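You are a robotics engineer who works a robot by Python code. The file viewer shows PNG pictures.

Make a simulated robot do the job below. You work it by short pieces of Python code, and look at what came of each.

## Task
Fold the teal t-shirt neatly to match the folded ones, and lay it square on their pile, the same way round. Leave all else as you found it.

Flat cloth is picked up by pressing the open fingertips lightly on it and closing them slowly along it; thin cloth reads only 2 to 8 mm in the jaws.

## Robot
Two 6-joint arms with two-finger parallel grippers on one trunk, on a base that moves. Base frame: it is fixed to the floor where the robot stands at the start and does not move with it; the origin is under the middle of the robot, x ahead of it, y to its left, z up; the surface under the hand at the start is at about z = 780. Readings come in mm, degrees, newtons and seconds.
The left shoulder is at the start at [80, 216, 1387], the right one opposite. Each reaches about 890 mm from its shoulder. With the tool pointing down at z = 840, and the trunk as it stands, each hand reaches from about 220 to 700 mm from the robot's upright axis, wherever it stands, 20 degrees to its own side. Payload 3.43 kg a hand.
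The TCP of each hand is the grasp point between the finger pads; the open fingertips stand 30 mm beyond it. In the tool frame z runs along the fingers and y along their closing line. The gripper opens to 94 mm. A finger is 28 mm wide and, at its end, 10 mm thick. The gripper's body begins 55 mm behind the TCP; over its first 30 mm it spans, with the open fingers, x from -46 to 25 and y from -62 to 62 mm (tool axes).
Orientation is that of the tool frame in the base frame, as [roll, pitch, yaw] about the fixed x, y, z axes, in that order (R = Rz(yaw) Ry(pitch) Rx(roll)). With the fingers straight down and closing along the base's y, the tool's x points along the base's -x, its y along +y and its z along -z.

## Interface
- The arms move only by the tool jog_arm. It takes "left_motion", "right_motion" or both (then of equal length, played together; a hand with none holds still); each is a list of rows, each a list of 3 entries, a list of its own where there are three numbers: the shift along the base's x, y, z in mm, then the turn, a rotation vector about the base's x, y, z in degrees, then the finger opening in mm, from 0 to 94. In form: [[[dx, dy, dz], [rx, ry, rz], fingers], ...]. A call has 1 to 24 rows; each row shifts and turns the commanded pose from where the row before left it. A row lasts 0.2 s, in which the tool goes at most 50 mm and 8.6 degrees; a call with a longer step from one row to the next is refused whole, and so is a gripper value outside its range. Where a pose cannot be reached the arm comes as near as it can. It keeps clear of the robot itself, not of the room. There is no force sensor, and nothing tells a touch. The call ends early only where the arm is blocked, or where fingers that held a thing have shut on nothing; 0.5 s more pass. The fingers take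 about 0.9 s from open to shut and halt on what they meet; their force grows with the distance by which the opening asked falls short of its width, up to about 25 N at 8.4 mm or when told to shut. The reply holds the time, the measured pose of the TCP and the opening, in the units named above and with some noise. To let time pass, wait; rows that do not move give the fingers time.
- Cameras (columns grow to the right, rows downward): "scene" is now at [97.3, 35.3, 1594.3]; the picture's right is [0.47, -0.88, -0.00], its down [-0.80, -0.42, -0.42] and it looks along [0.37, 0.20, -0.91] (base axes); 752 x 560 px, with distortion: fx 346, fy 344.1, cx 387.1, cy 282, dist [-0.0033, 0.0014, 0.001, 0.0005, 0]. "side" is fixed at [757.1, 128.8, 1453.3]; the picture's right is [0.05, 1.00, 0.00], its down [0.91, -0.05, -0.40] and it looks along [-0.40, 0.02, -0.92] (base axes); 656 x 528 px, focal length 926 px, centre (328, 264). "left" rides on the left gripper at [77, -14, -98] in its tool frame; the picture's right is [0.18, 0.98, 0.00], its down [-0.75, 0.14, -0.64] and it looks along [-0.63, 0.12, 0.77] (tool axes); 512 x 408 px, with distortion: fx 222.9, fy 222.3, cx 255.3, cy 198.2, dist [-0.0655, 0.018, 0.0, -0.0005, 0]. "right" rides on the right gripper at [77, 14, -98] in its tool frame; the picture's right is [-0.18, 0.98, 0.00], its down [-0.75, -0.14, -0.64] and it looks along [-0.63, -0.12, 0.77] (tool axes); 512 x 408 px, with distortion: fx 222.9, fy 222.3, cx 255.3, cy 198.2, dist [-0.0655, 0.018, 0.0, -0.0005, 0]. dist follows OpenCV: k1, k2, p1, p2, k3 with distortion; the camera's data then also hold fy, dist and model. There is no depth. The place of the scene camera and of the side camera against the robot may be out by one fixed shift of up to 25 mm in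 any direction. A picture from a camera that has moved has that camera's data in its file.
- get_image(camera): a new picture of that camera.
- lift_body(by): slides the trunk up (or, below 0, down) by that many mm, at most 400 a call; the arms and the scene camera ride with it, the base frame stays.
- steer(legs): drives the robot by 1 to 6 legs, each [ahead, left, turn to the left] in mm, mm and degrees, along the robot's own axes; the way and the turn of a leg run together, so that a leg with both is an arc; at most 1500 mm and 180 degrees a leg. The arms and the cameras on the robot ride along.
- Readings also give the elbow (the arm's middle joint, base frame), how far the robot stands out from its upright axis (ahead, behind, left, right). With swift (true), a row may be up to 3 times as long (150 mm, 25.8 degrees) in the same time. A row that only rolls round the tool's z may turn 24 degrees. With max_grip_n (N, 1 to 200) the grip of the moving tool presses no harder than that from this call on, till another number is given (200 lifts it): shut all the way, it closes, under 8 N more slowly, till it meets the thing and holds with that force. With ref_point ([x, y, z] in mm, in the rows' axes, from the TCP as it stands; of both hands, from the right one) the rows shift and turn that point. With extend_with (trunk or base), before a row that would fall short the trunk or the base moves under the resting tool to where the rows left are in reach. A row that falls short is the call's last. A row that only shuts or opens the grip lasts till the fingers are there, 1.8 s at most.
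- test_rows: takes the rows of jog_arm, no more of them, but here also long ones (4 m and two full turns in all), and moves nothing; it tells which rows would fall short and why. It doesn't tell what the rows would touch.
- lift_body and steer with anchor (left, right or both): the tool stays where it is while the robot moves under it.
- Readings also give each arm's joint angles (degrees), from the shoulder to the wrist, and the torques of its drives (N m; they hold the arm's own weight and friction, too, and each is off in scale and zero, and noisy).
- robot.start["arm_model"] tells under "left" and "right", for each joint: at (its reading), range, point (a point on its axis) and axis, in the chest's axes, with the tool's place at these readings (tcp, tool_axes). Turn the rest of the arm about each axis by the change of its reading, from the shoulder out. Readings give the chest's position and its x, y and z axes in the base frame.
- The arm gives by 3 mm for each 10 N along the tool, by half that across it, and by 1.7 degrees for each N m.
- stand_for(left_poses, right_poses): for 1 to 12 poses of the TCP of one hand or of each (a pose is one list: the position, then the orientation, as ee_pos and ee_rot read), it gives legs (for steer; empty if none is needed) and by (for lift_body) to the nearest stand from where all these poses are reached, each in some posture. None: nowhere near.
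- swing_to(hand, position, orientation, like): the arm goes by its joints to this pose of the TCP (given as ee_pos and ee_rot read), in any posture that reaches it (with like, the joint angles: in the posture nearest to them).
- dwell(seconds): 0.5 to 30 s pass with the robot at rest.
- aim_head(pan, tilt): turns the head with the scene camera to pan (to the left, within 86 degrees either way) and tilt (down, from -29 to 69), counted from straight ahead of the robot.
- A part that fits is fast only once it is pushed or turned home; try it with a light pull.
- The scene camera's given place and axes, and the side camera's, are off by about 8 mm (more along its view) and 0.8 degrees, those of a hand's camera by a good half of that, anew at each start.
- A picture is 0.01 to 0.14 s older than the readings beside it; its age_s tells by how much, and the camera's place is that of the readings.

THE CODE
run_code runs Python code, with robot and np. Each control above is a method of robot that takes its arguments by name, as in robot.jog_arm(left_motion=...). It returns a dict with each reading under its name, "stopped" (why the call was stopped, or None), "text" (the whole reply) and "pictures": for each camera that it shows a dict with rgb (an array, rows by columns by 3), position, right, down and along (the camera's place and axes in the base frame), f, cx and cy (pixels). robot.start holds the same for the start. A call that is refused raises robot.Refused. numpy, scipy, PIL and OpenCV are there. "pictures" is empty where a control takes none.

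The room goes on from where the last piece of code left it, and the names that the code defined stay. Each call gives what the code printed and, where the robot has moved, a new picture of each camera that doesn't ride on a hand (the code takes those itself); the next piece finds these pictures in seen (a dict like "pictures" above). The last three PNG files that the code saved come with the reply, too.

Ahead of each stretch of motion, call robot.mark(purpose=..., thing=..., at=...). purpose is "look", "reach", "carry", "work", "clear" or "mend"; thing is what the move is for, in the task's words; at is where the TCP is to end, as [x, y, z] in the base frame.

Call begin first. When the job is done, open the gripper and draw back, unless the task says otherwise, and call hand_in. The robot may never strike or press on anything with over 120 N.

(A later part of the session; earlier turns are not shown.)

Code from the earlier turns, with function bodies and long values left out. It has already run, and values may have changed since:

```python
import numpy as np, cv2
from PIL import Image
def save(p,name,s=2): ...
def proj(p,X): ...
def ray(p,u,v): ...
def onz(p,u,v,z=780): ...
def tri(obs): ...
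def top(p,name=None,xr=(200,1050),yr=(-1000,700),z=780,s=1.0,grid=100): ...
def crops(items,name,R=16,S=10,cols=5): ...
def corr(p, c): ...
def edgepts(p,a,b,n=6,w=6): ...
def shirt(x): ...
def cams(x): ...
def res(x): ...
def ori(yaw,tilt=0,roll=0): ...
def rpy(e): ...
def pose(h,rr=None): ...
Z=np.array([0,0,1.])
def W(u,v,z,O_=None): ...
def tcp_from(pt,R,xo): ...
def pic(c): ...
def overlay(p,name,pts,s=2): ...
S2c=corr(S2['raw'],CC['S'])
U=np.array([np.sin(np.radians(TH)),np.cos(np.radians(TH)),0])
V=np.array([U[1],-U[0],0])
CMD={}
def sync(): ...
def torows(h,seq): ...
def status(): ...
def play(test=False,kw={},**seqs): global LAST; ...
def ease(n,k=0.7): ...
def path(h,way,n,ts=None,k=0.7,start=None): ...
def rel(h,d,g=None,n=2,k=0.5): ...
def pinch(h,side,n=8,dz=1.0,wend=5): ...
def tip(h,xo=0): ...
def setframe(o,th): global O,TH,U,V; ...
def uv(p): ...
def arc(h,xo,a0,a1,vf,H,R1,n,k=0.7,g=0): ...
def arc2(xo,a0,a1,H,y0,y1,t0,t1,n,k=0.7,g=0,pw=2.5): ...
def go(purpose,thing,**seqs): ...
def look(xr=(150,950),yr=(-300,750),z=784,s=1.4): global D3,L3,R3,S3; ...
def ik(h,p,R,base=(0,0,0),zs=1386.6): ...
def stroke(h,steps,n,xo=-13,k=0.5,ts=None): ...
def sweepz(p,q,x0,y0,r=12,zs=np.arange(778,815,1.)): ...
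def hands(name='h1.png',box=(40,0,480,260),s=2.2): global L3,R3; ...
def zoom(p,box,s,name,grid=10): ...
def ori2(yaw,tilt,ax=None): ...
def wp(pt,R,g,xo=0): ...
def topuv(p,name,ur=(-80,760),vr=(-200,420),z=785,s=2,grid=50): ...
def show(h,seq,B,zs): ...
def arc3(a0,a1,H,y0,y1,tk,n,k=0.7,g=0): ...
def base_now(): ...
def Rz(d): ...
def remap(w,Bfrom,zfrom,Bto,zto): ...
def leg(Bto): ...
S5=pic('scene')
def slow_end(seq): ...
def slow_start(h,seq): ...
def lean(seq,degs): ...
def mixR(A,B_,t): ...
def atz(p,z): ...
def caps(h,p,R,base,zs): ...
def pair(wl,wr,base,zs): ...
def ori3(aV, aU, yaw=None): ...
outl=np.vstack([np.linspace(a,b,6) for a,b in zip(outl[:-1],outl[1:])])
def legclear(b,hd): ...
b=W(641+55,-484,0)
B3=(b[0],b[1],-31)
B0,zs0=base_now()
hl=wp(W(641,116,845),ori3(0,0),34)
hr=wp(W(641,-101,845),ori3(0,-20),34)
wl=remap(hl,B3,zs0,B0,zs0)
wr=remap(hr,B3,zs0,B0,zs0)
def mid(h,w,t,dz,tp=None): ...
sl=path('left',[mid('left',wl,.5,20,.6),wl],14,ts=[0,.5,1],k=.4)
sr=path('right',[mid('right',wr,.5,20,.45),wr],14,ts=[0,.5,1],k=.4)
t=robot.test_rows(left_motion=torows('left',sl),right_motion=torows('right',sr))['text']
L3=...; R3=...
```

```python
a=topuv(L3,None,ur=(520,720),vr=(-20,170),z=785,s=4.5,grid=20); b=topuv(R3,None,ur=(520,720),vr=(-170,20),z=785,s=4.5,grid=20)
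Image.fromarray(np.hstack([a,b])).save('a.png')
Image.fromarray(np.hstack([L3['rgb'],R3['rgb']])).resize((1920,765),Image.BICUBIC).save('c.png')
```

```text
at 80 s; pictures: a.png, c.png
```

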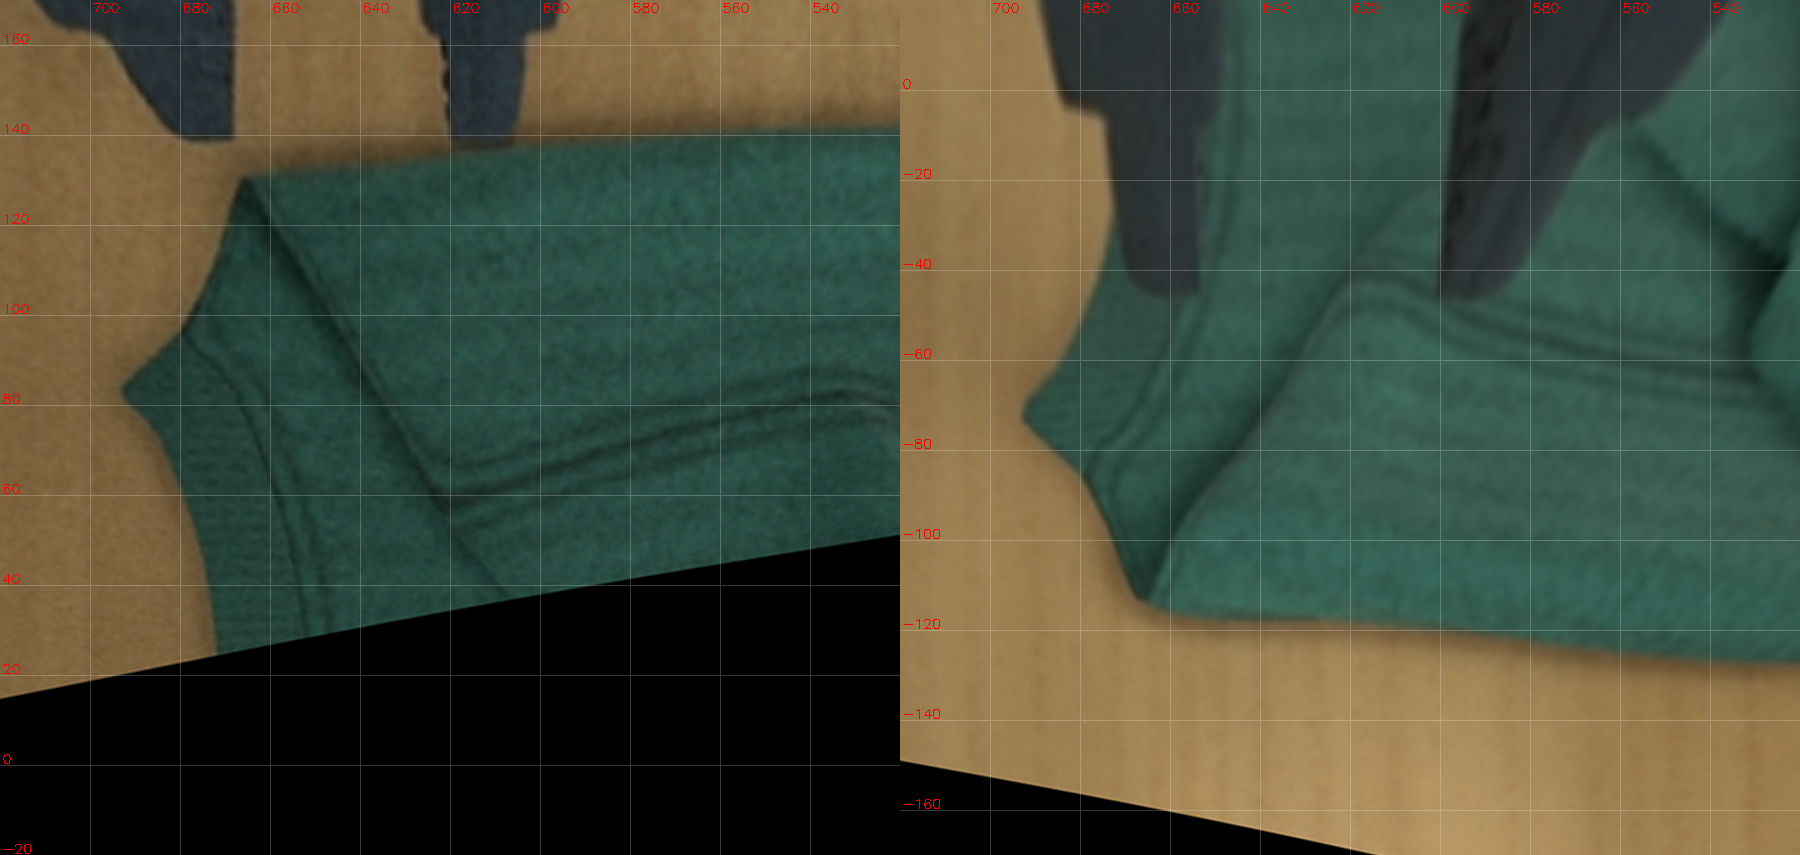

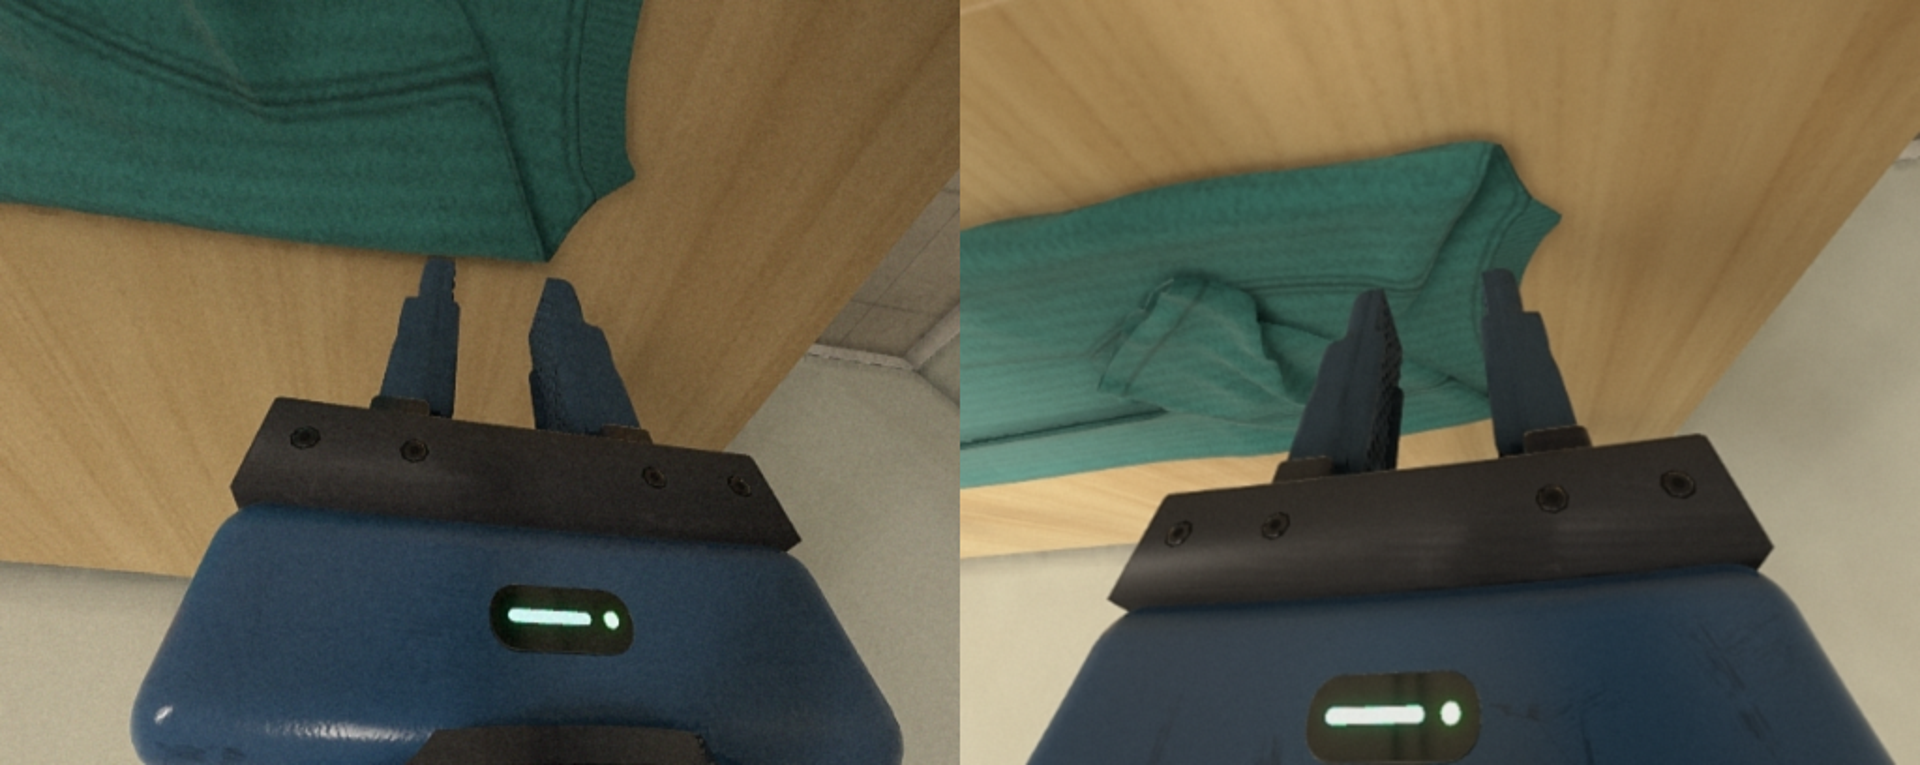

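```python
RL=ori3(0,0);RR=ori3(0,-19)
sl=path('left',[wp(W(638,114,799),RL,35),wp(W(638,114,782.8),RL,35)],6,ts=[0,.65,1],k=.8)
sr=path('right',[wp(W(639,-107,799),RR,35,13),wp(W(639,-107,782.8),RR,35,13)],6,ts=[0,.65,1],k=.8)
if go('reach','shoulders of the teal t-shirt',left=sl,right=sr): hands(box=(140,60,400,240),s=3.5)
```

```text
rows [(6, 16, np.float64(0.1)), (6, 14, np.float64(0.4))]
left [577.  495.2 814.6] err [-0.5  1.8  1.8] rot [-0.4 -0.2  0.2] w 34.3 tq [-0.21, 12.61, 0.11, 5.39, 0.09, 0.01, 0.04]
right [360.3 516.8 817.8] err [0.2 1.8 2.4] rot [ 0.1 -0.2 -0.3] w 34.3 tq [-0.11, 7.24, 0.4, 5.81, 0.04, -0.1, 0.07]
t 82.2 stopped None chest [-3.8, 604.9, 1385.1] [-0.7, 600.0, -31.3]
at 82 s; pictures: scene, side, h1.png
```

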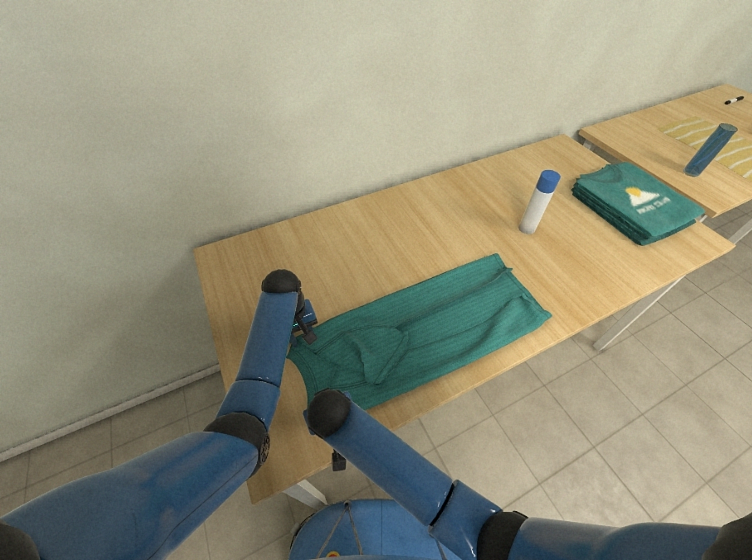

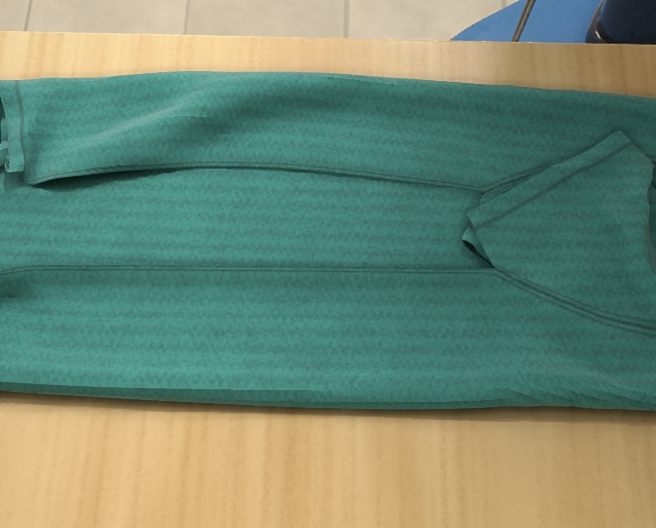

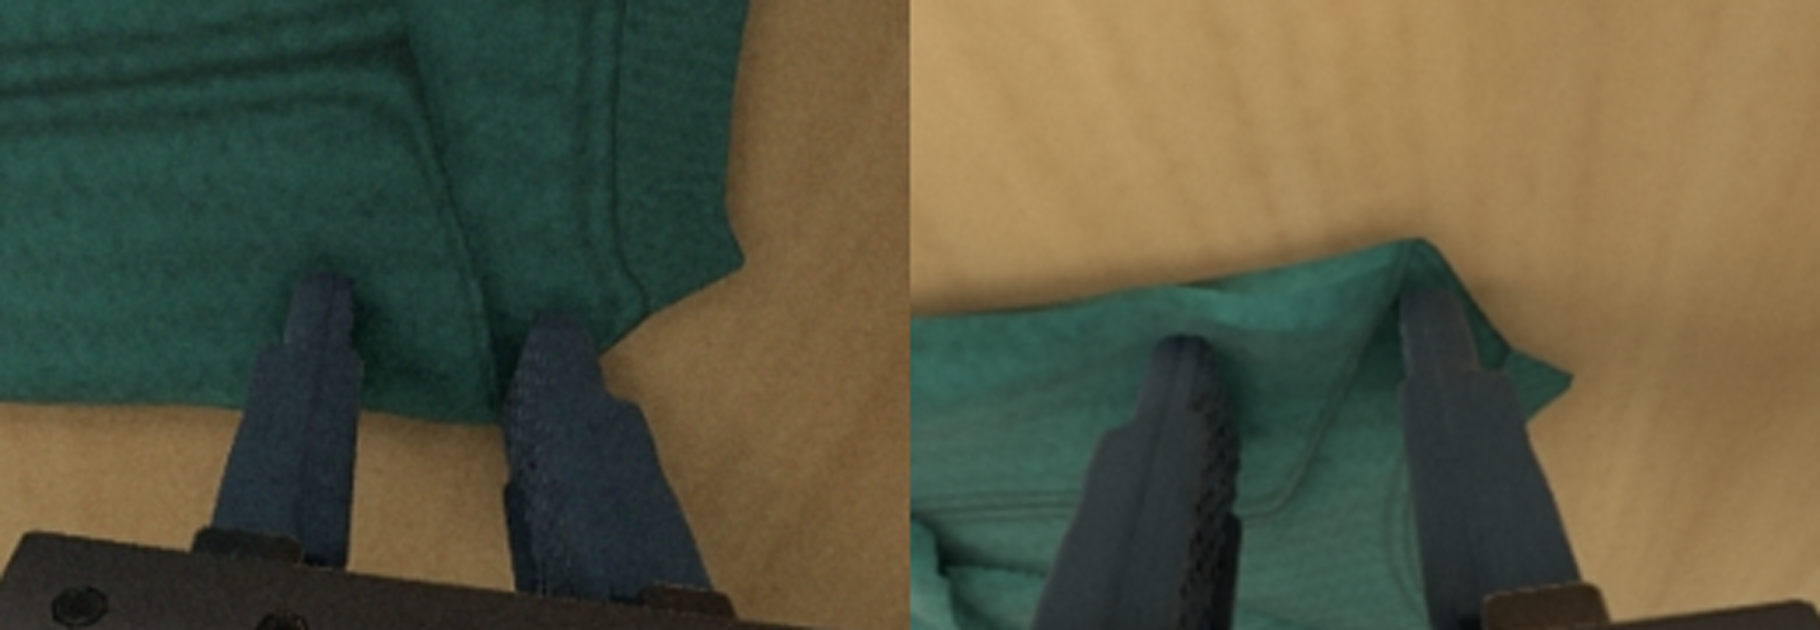

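```python
def pinch2(h,side,R1,dz,n=6,wend=6):
    p,R,g0=CMD[h]; t0=tip(h); seq=[wp(t0+Z*dz,R1,g0)]
    d=R1[:,1].copy(); d[2]=0; d/=np.linalg.norm(d)
    for i in range(1,n+1):
        g=g0*(1-i/n); lag=max(0,i-0.5)/n*g0
        seq.append(wp(t0+Z*dz+side*d*min(lag,g0-wend)/2,R1,g))
    seq.append(wp(t0+Z*dz+side*d*(g0-wend)/2,R1,0)); seq.append(seq[-1]); return seq
go('reach','shoulders of the teal t-shirt',left=pinch2('left',-1,ori3(-2,0),-0.6),right=pinch2('right',-1,ori3(-4,-19),-0.9))
hands(box=(140,60,400,240),s=3.5)
```

```text
rows [(9, 3, np.float64(2.0)), (9, 3, np.float64(4.0))]
left [576.1 482.1 814.4] err [-0.2  2.1  2.2] rot [-0.2 -0.2  0.1] w 7.0 tq [-0.34, 13.68, 0.2, 5.72, 0.27, 0.27, -0.01]
right [358.8 504.9 817.1] err [0.  2.3 2.7] rot [ 0.1 -0.4  0.1] w 5.9 tq [0.93, 6.6, 0.28, 5.29, -0.22, -0.17, 0.12]
t 84.2 stopped None chest [-3.7, 604.9, 1385.1] [-0.7, 600.0, -31.3]
at 84 s; pictures: scene, side, h1.png
```

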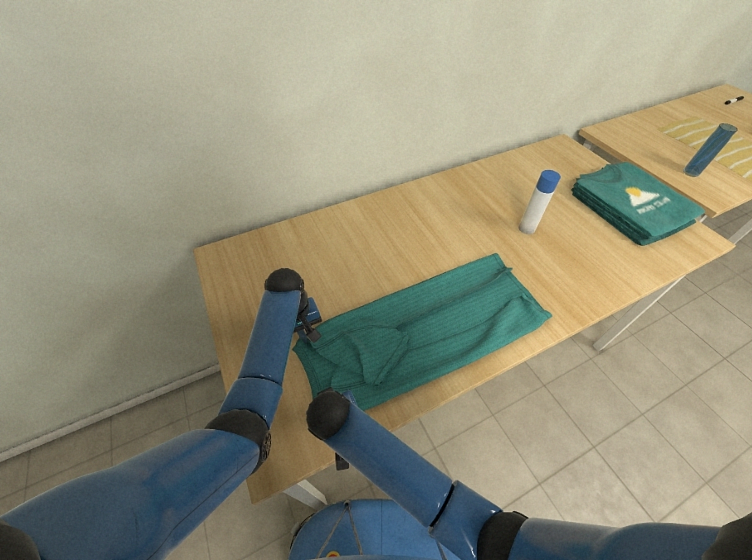

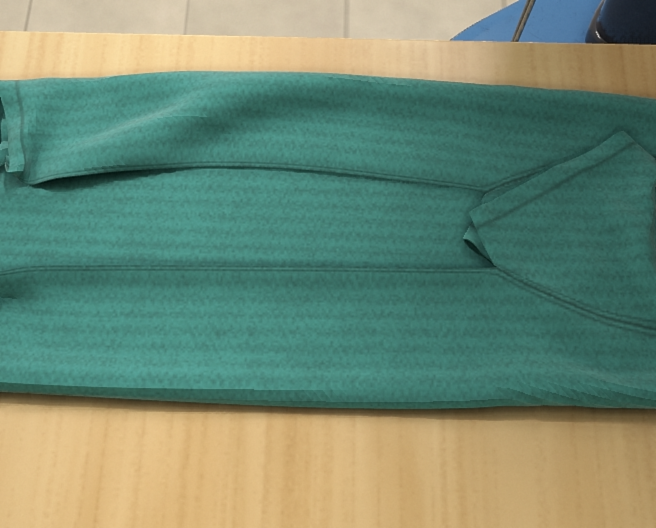

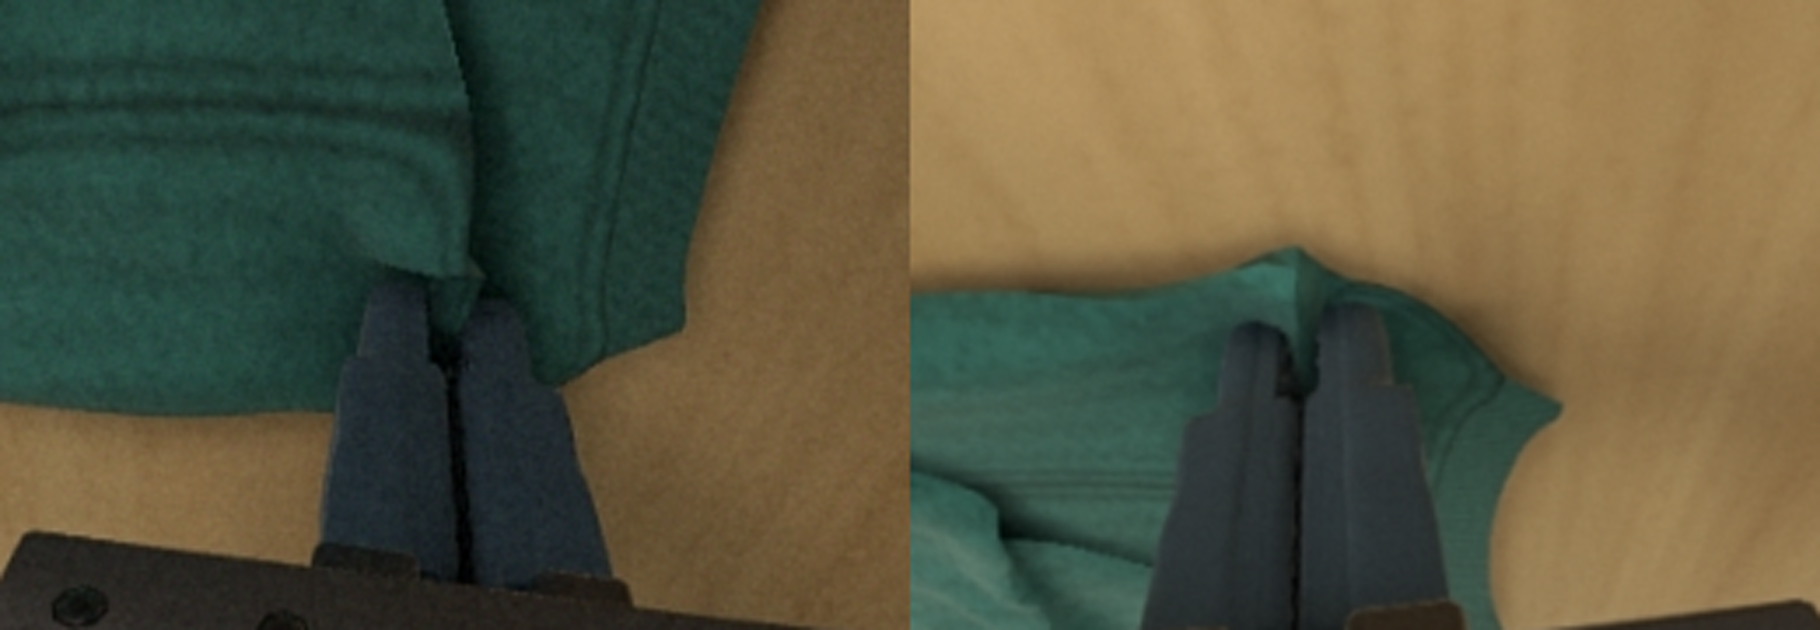

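```python
aL,aR=uv(tip('left')),uv(tip('right')); print(aL,aR)
vL,vR=aL[1]+1,aR[1]-1
sl=path('left',[wp(W(615,vL,825),ori3(-2,-2),0),wp(W(590,vL,900),ori3(-5,-8),0),wp(W(545,vL,950),ori3(-8,-14),0)],10,k=.6)
sr=path('right',[wp(W(616,vR,828),ori3(-4,-22),0),wp(W(591,vR,903),ori3(-5,-28),0),wp(W(546,vR,953),ori3(-8,-32),0)],10,k=.6)
B0,zs0=base_now(); print(uv(np.array(B0)))
print([ (int(pair(a,c,B0,zs0)[0]),int(pair(a,c,B0,zs0)[1])) for a,c in zip(sl,sr)])
if go('work','teal t-shirt (fold it in half)',left=sl,right=sr):
    hands(box=(0,0,512,260),s=1.85)
```

```text
[623.5 114.  782.2] [624.5 -94.9 786.1]
[ 694.3 -475.1  -31.3]
[(12, 32), (12, 32), (14, 34), (19, 39), (18, 38), (13, 33), (10, 30), (10, 30), (12, 32), (13, 33)]
rows [(10, 25, np.float64(2.3)), (10, 25, np.float64(1.9))]
left [562.3 406.6 979.2] err [-0.7  1.   0.4] rot [ 0.  -0.2 -0.1] w 3.5 tq [0.6, 14.8, 0.11, 6.59, -0.05, 0.51, 0.0]
right [344.6 427.8 978.4] err [0.1 0.8 0.2] rot [-0.2 -0.  -0.1] w 3.5 tq [-0.15, 7.61, 0.27, 7.26, -0.34, 0.55, 0.15]
t 86.8 stopped None chest [-2.9, 604.4, 1385.0] [-0.7, 600.0, -31.4]
at 87 s; pictures: scene, side, h1.png
```

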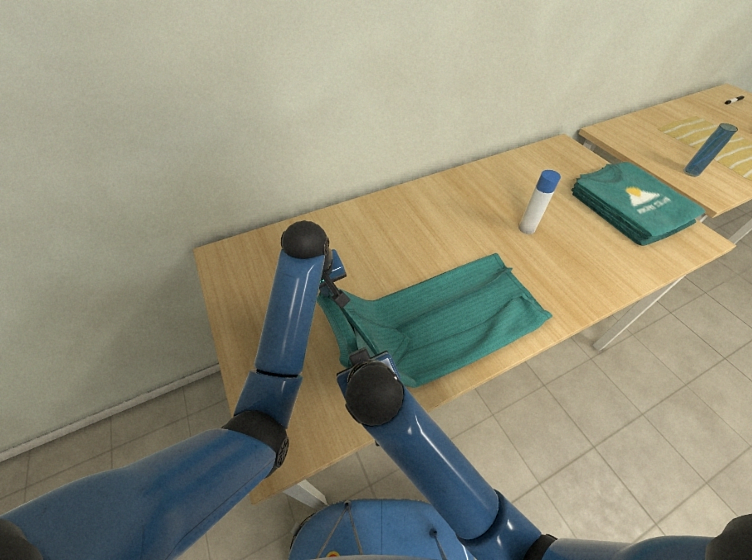

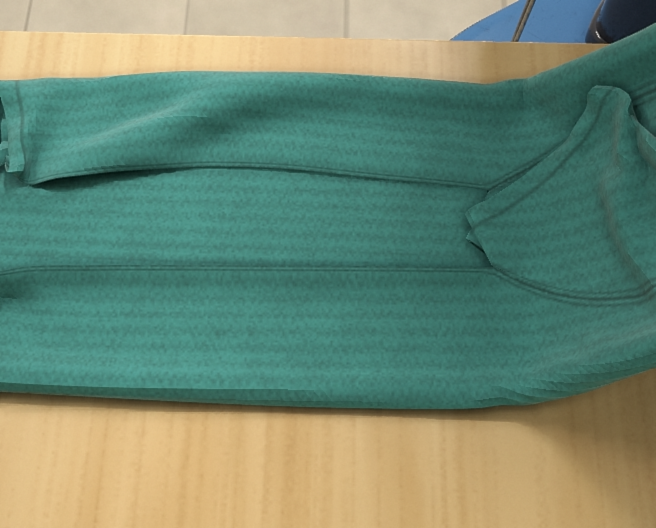

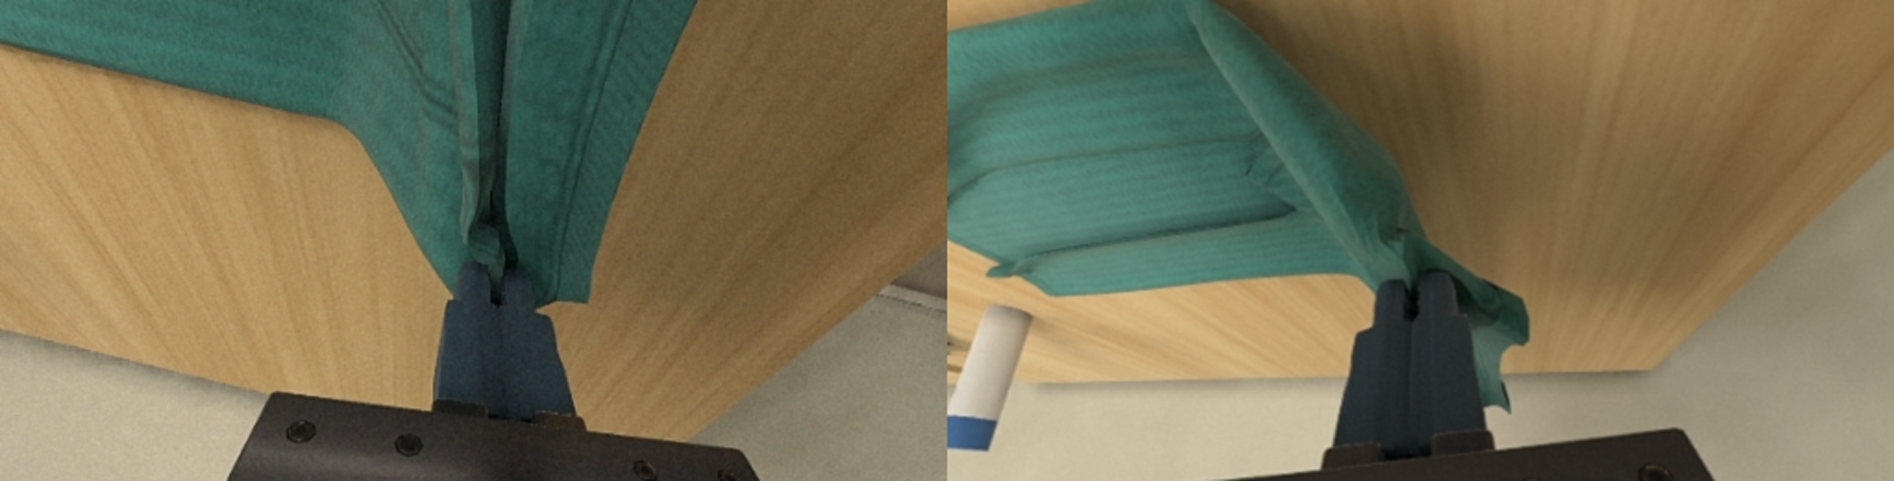

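```python
B0,zs0=base_now(); b=np.array(B0)*[1,1,0]-403*U+2*V; B4=(b[0],b[1],B0[2]); print(leg(B4))
robot.mark(purpose='work',thing='teal t-shirt (fold it in half)',at=[float(a) for a in CMD['left'][0]-403*U])
LAST=robot.steer(legs=[leg(B4)]); sync(); status(); print(uv(tip('left')),uv(tip('right')))
hands(box=(0,0,512,260),s=1.85); S3=pic('scene'); topuv(S3,'a.png',ur=(-100,500),vr=(-200,220),z=787,s=2.4)
```

```text
[177.52507047589398, -361.79807814930257, 0.0]
left [526.4  10.5 979.1] err [0. 0. 0.] rot [0. 0. 0.] w 3.5 tq [-0.2, 14.99, 0.17, 6.99, 0.04, 0.57, 0.0]
right [308.6  30.9 978.6] err [0. 0. 0.] rot [0. 0. 0.] w 3.5 tq [-0.35, 7.1, -0.02, 7.14, -0.41, 0.35, 0.14]
t 89.8 stopped None chest [-39.4, 207.0, 1385.1] [-40.7, 203.3, -31.2]
[148.3 115.8 950.3] [148.1 -94.4 953.4]
at 90 s; pictures: scene, side, h1.png, a.png
```

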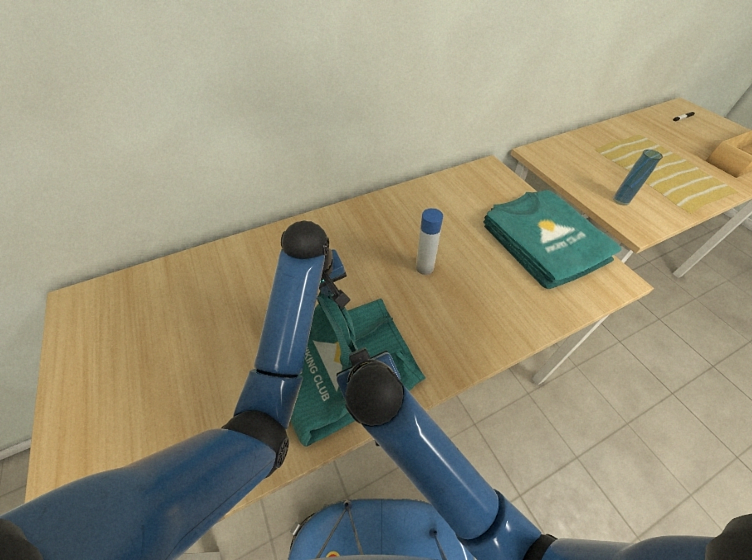

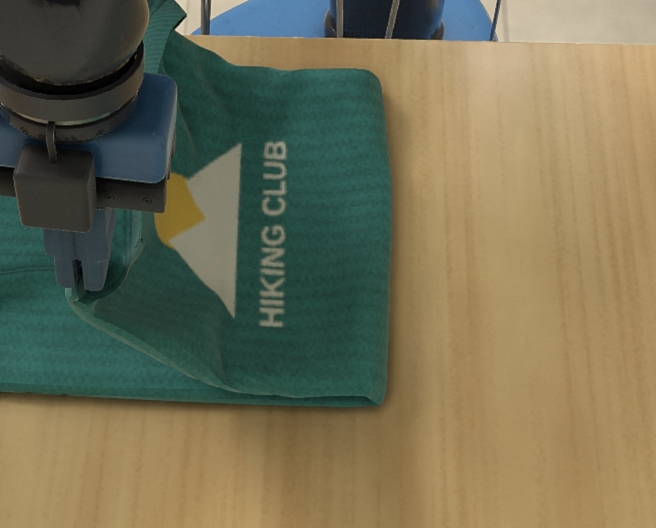

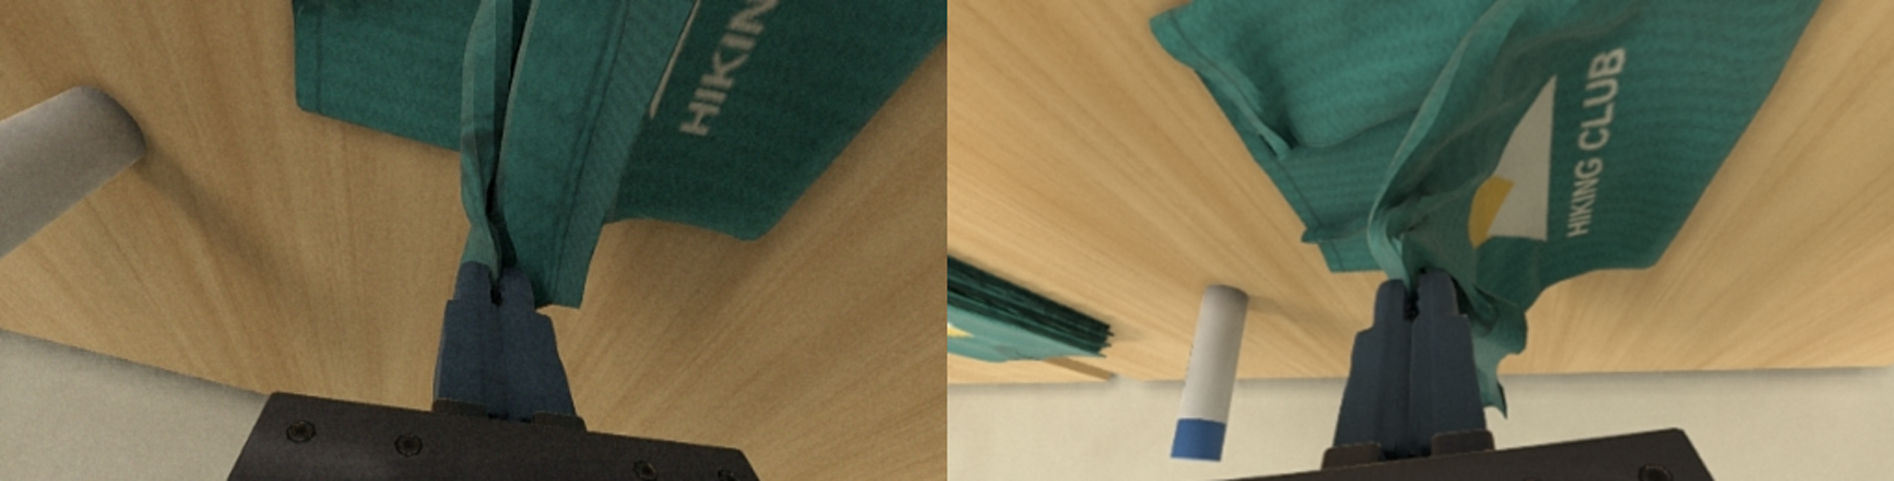

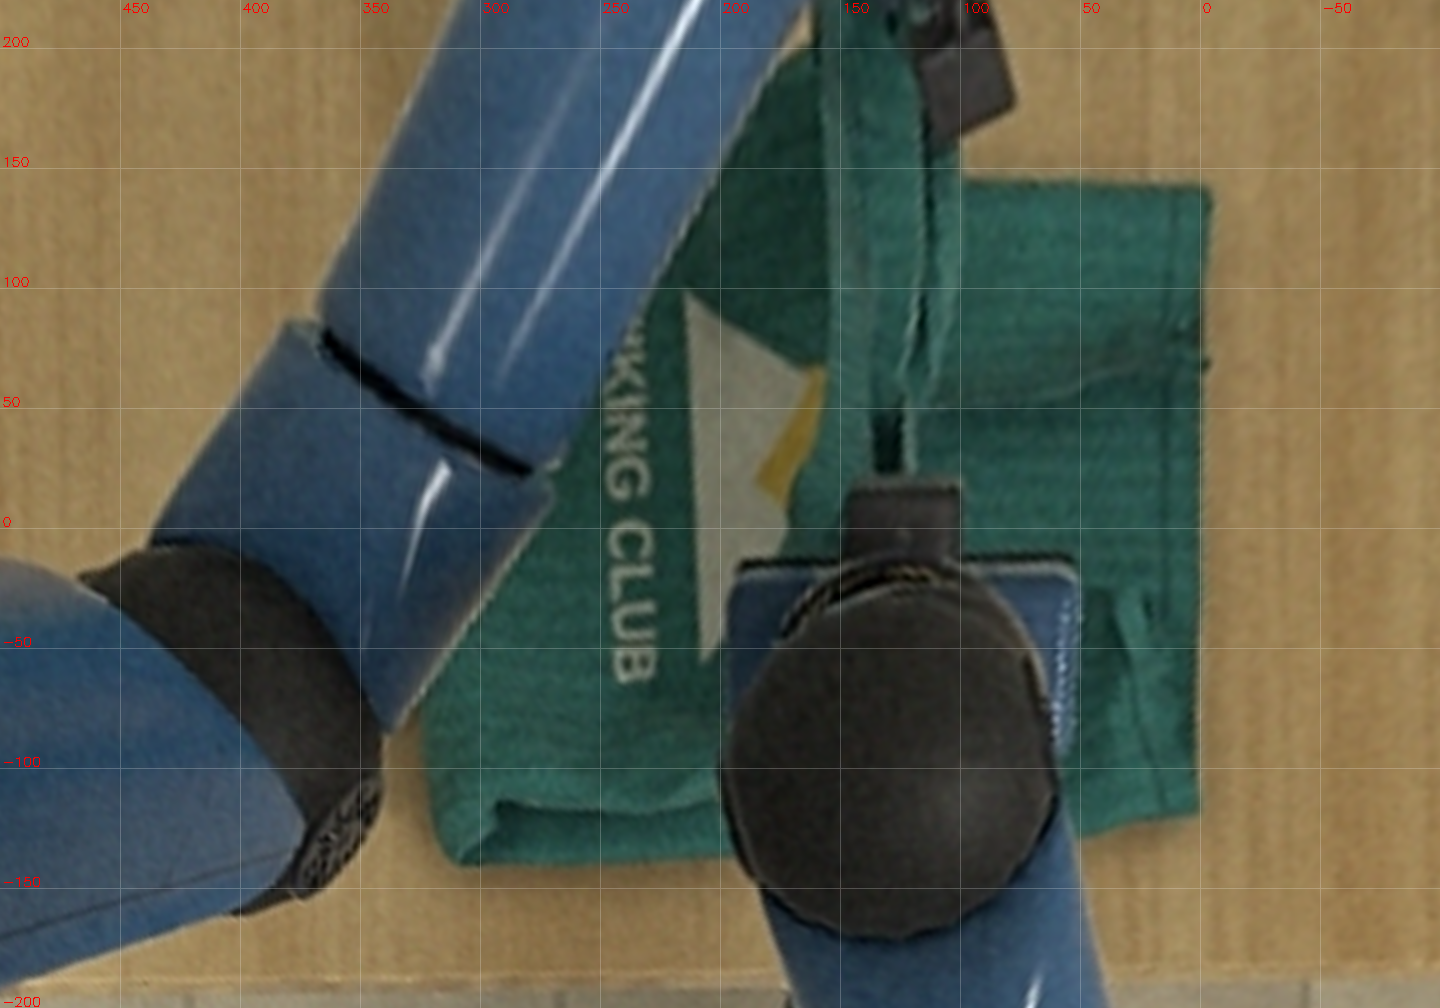

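```python
vL,vR=118,-94
sl=path('left',[wp(W(94,117,882),ori3(-8,-10),0),wp(W(57,vL,830),ori3(-8,-8),0),wp(W(45,vL,812),ori3(-8,-7),0)],10,k=.7)
sr=path('right',[wp(W(94,vR,884),ori3(-8,-20),0),wp(W(57,vR,832),ori3(-8,-11),0),wp(W(45,vR,813),ori3(-8,-7),0)],10,k=.7)
B0,zs0=base_now()
print([ (int(pair(a,c,B0,zs0)[0]),int(pair(a,c,B0,zs0)[1])) for a,c in zip(sl,sr)])
if go('work','teal t-shirt (fold it in half)',left=sl,right=sr):
    hands(box=(0,0,512,260),s=1.85); S3=pic('scene'); topuv(S3,'a.png',ur=(-100,400),vr=(-200,220),z=792,s=2.4)
```

```text
[(16, 36), (21, 41), (27, 47), (35, 55), (44, 64), (39, 59), (36, 56), (34, 54), (31, 51), (29, 49)]
rows [(10, 24, np.float64(1.1)), (10, 24, np.float64(3.4))]
left [521.4 -94.9 841.5] err [-1.1 -2.1  0. ] rot [ 0.2 -0.3  0.2] w 3.5 tq [0.09, 19.26, 0.09, 6.63, 0.05, 0.5, 0.02]
right [311.2 -73.9 842.3] err [-0.2 -1.  -0.2] rot [ 0.  -0.1 -0.1] w 3.5 tq [0.41, 8.51, 0.39, 6.99, -0.16, -0.05, 0.06]
t 93.3 stopped None chest [-40.2, 203.8, 1385.1] [-40.8, 202.9, -31.2]
at 93 s; pictures: scene, side, h1.png, a.png
```

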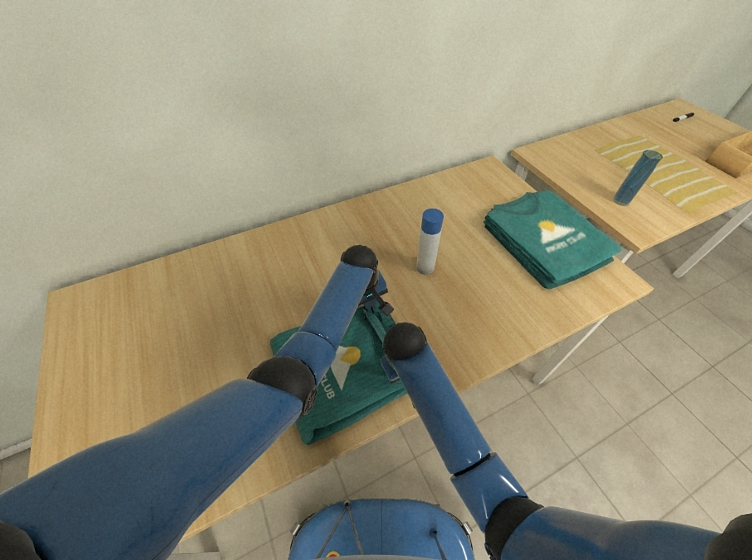

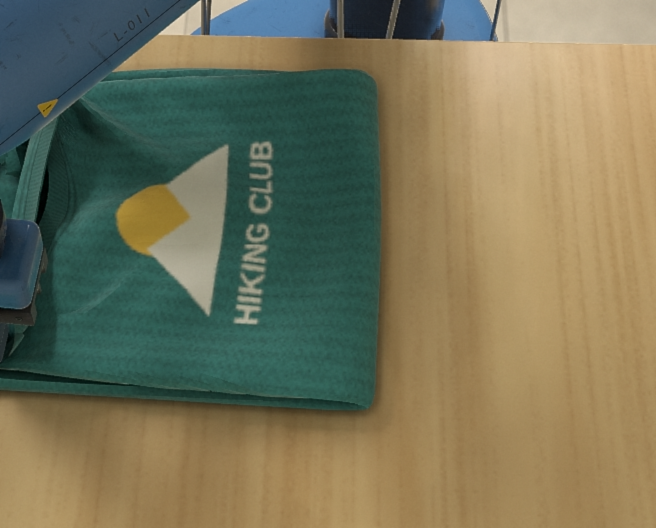

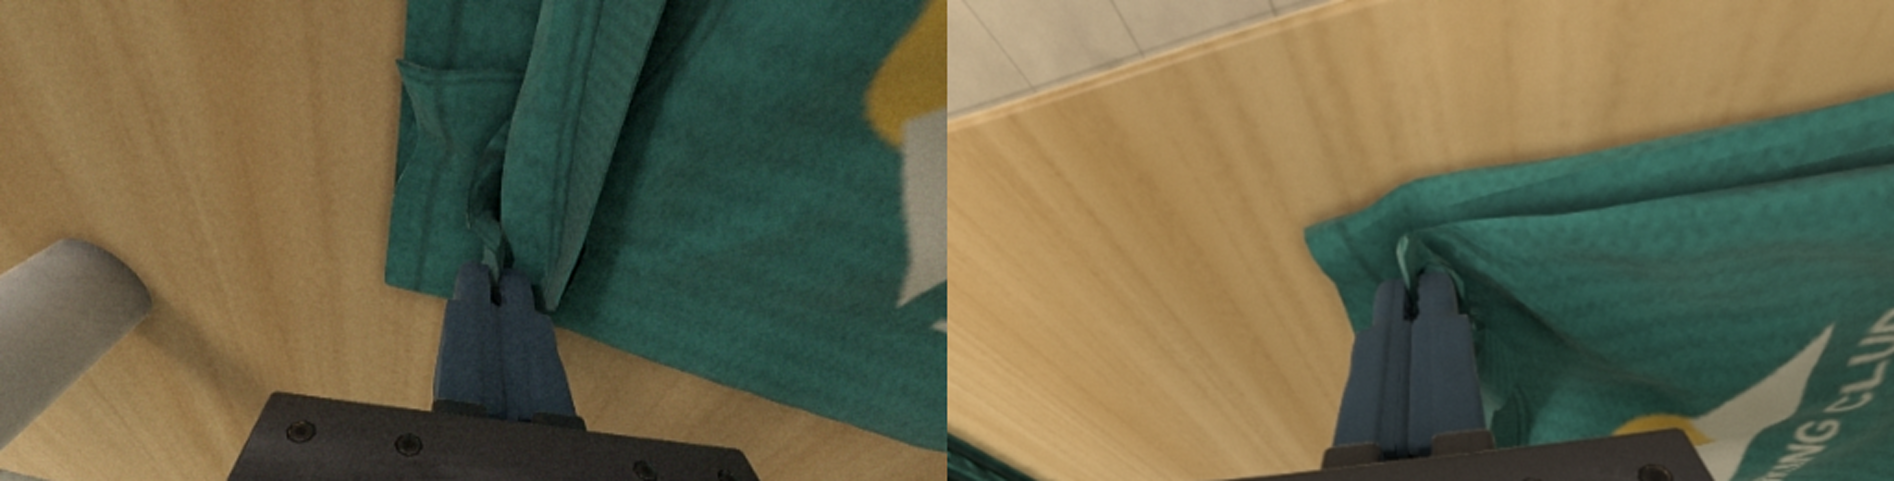

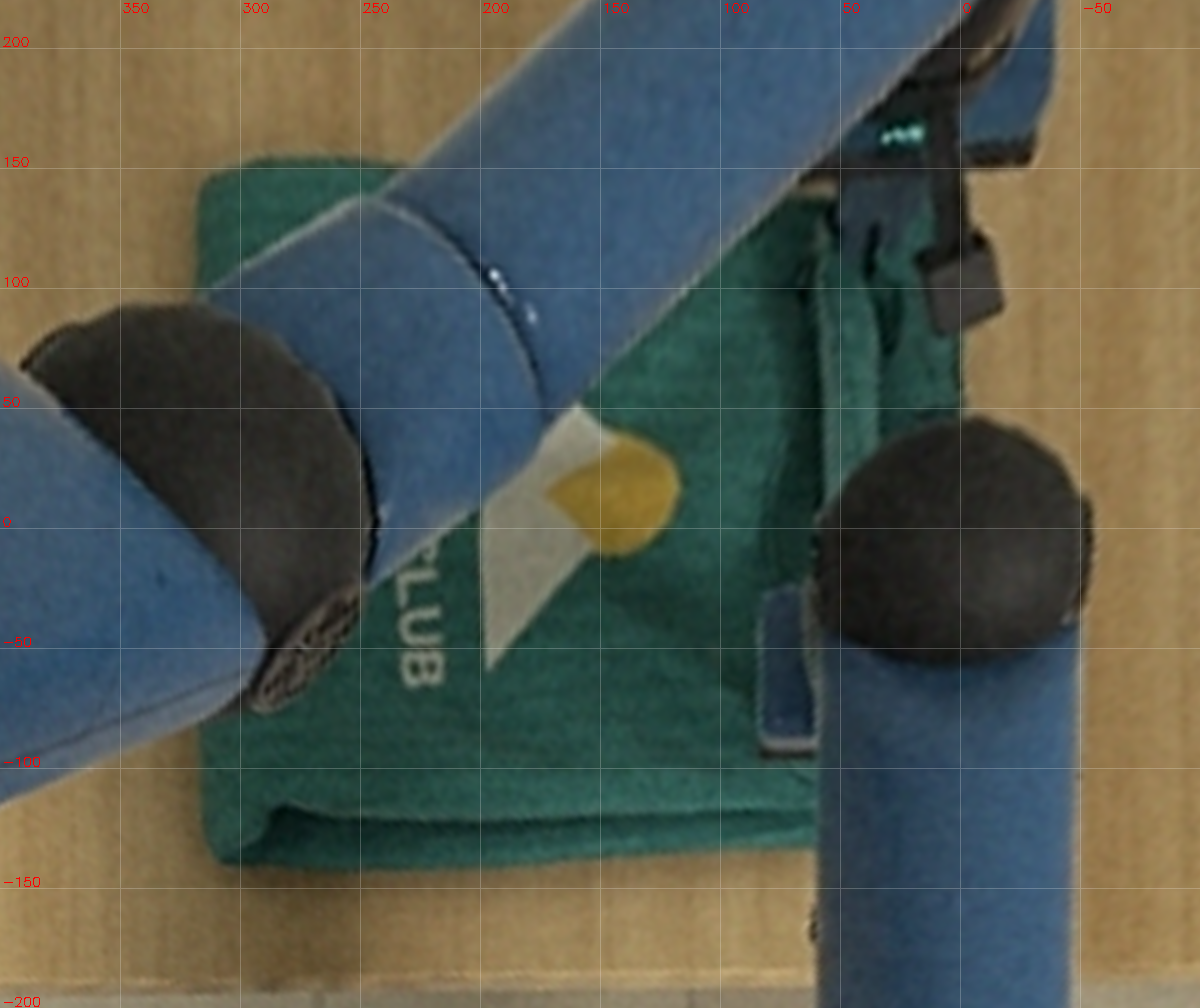

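```python
sl=path('left',[wp(W(48,117,813),ori3(-8,-6),14),wp(W(60,108,822),ori3(-8,-4),42)],5,ts=[0,.35,1],k=.3)
sr=path('right',[wp(W(48,-93,814),ori3(-8,-6),14),wp(W(60,-86,823),ori3(-8,-3),42)],5,ts=[0,.35,1],k=.3)
if go('clear','shoulders of the teal t-shirt',left=sl,right=sr):
    hands(box=(60,0,460,260),s=2.4); D3=pic('side'); zoom(D3,(0,50,260,420),4,'a.png',20)
```

```text
rows [(5, 6, np.float64(0.7)), (5, 6, np.float64(1.1))]
left [515.1 -79.2 850.9] err [-0.4 -2.1 -0.7] rot [ 0.2 -0.1 -0.1] w 42.1 tq [-0.2, 18.67, 0.23, 6.59, 0.09, 0.29, 0.01]
right [322.3 -60.3 852.6] err [-0.6 -1.4 -0.1] rot [ 0.1 -0.   0.1] w 42.1 tq [0.98, 9.97, 0.85, 7.82, -0.01, 0.05, -0.01]
t 94.9 stopped None chest [-39.9, 203.7, 1385.0] [-40.8, 203.0, -31.2]
at 95 s; pictures: scene, side, h1.png, a.png
```

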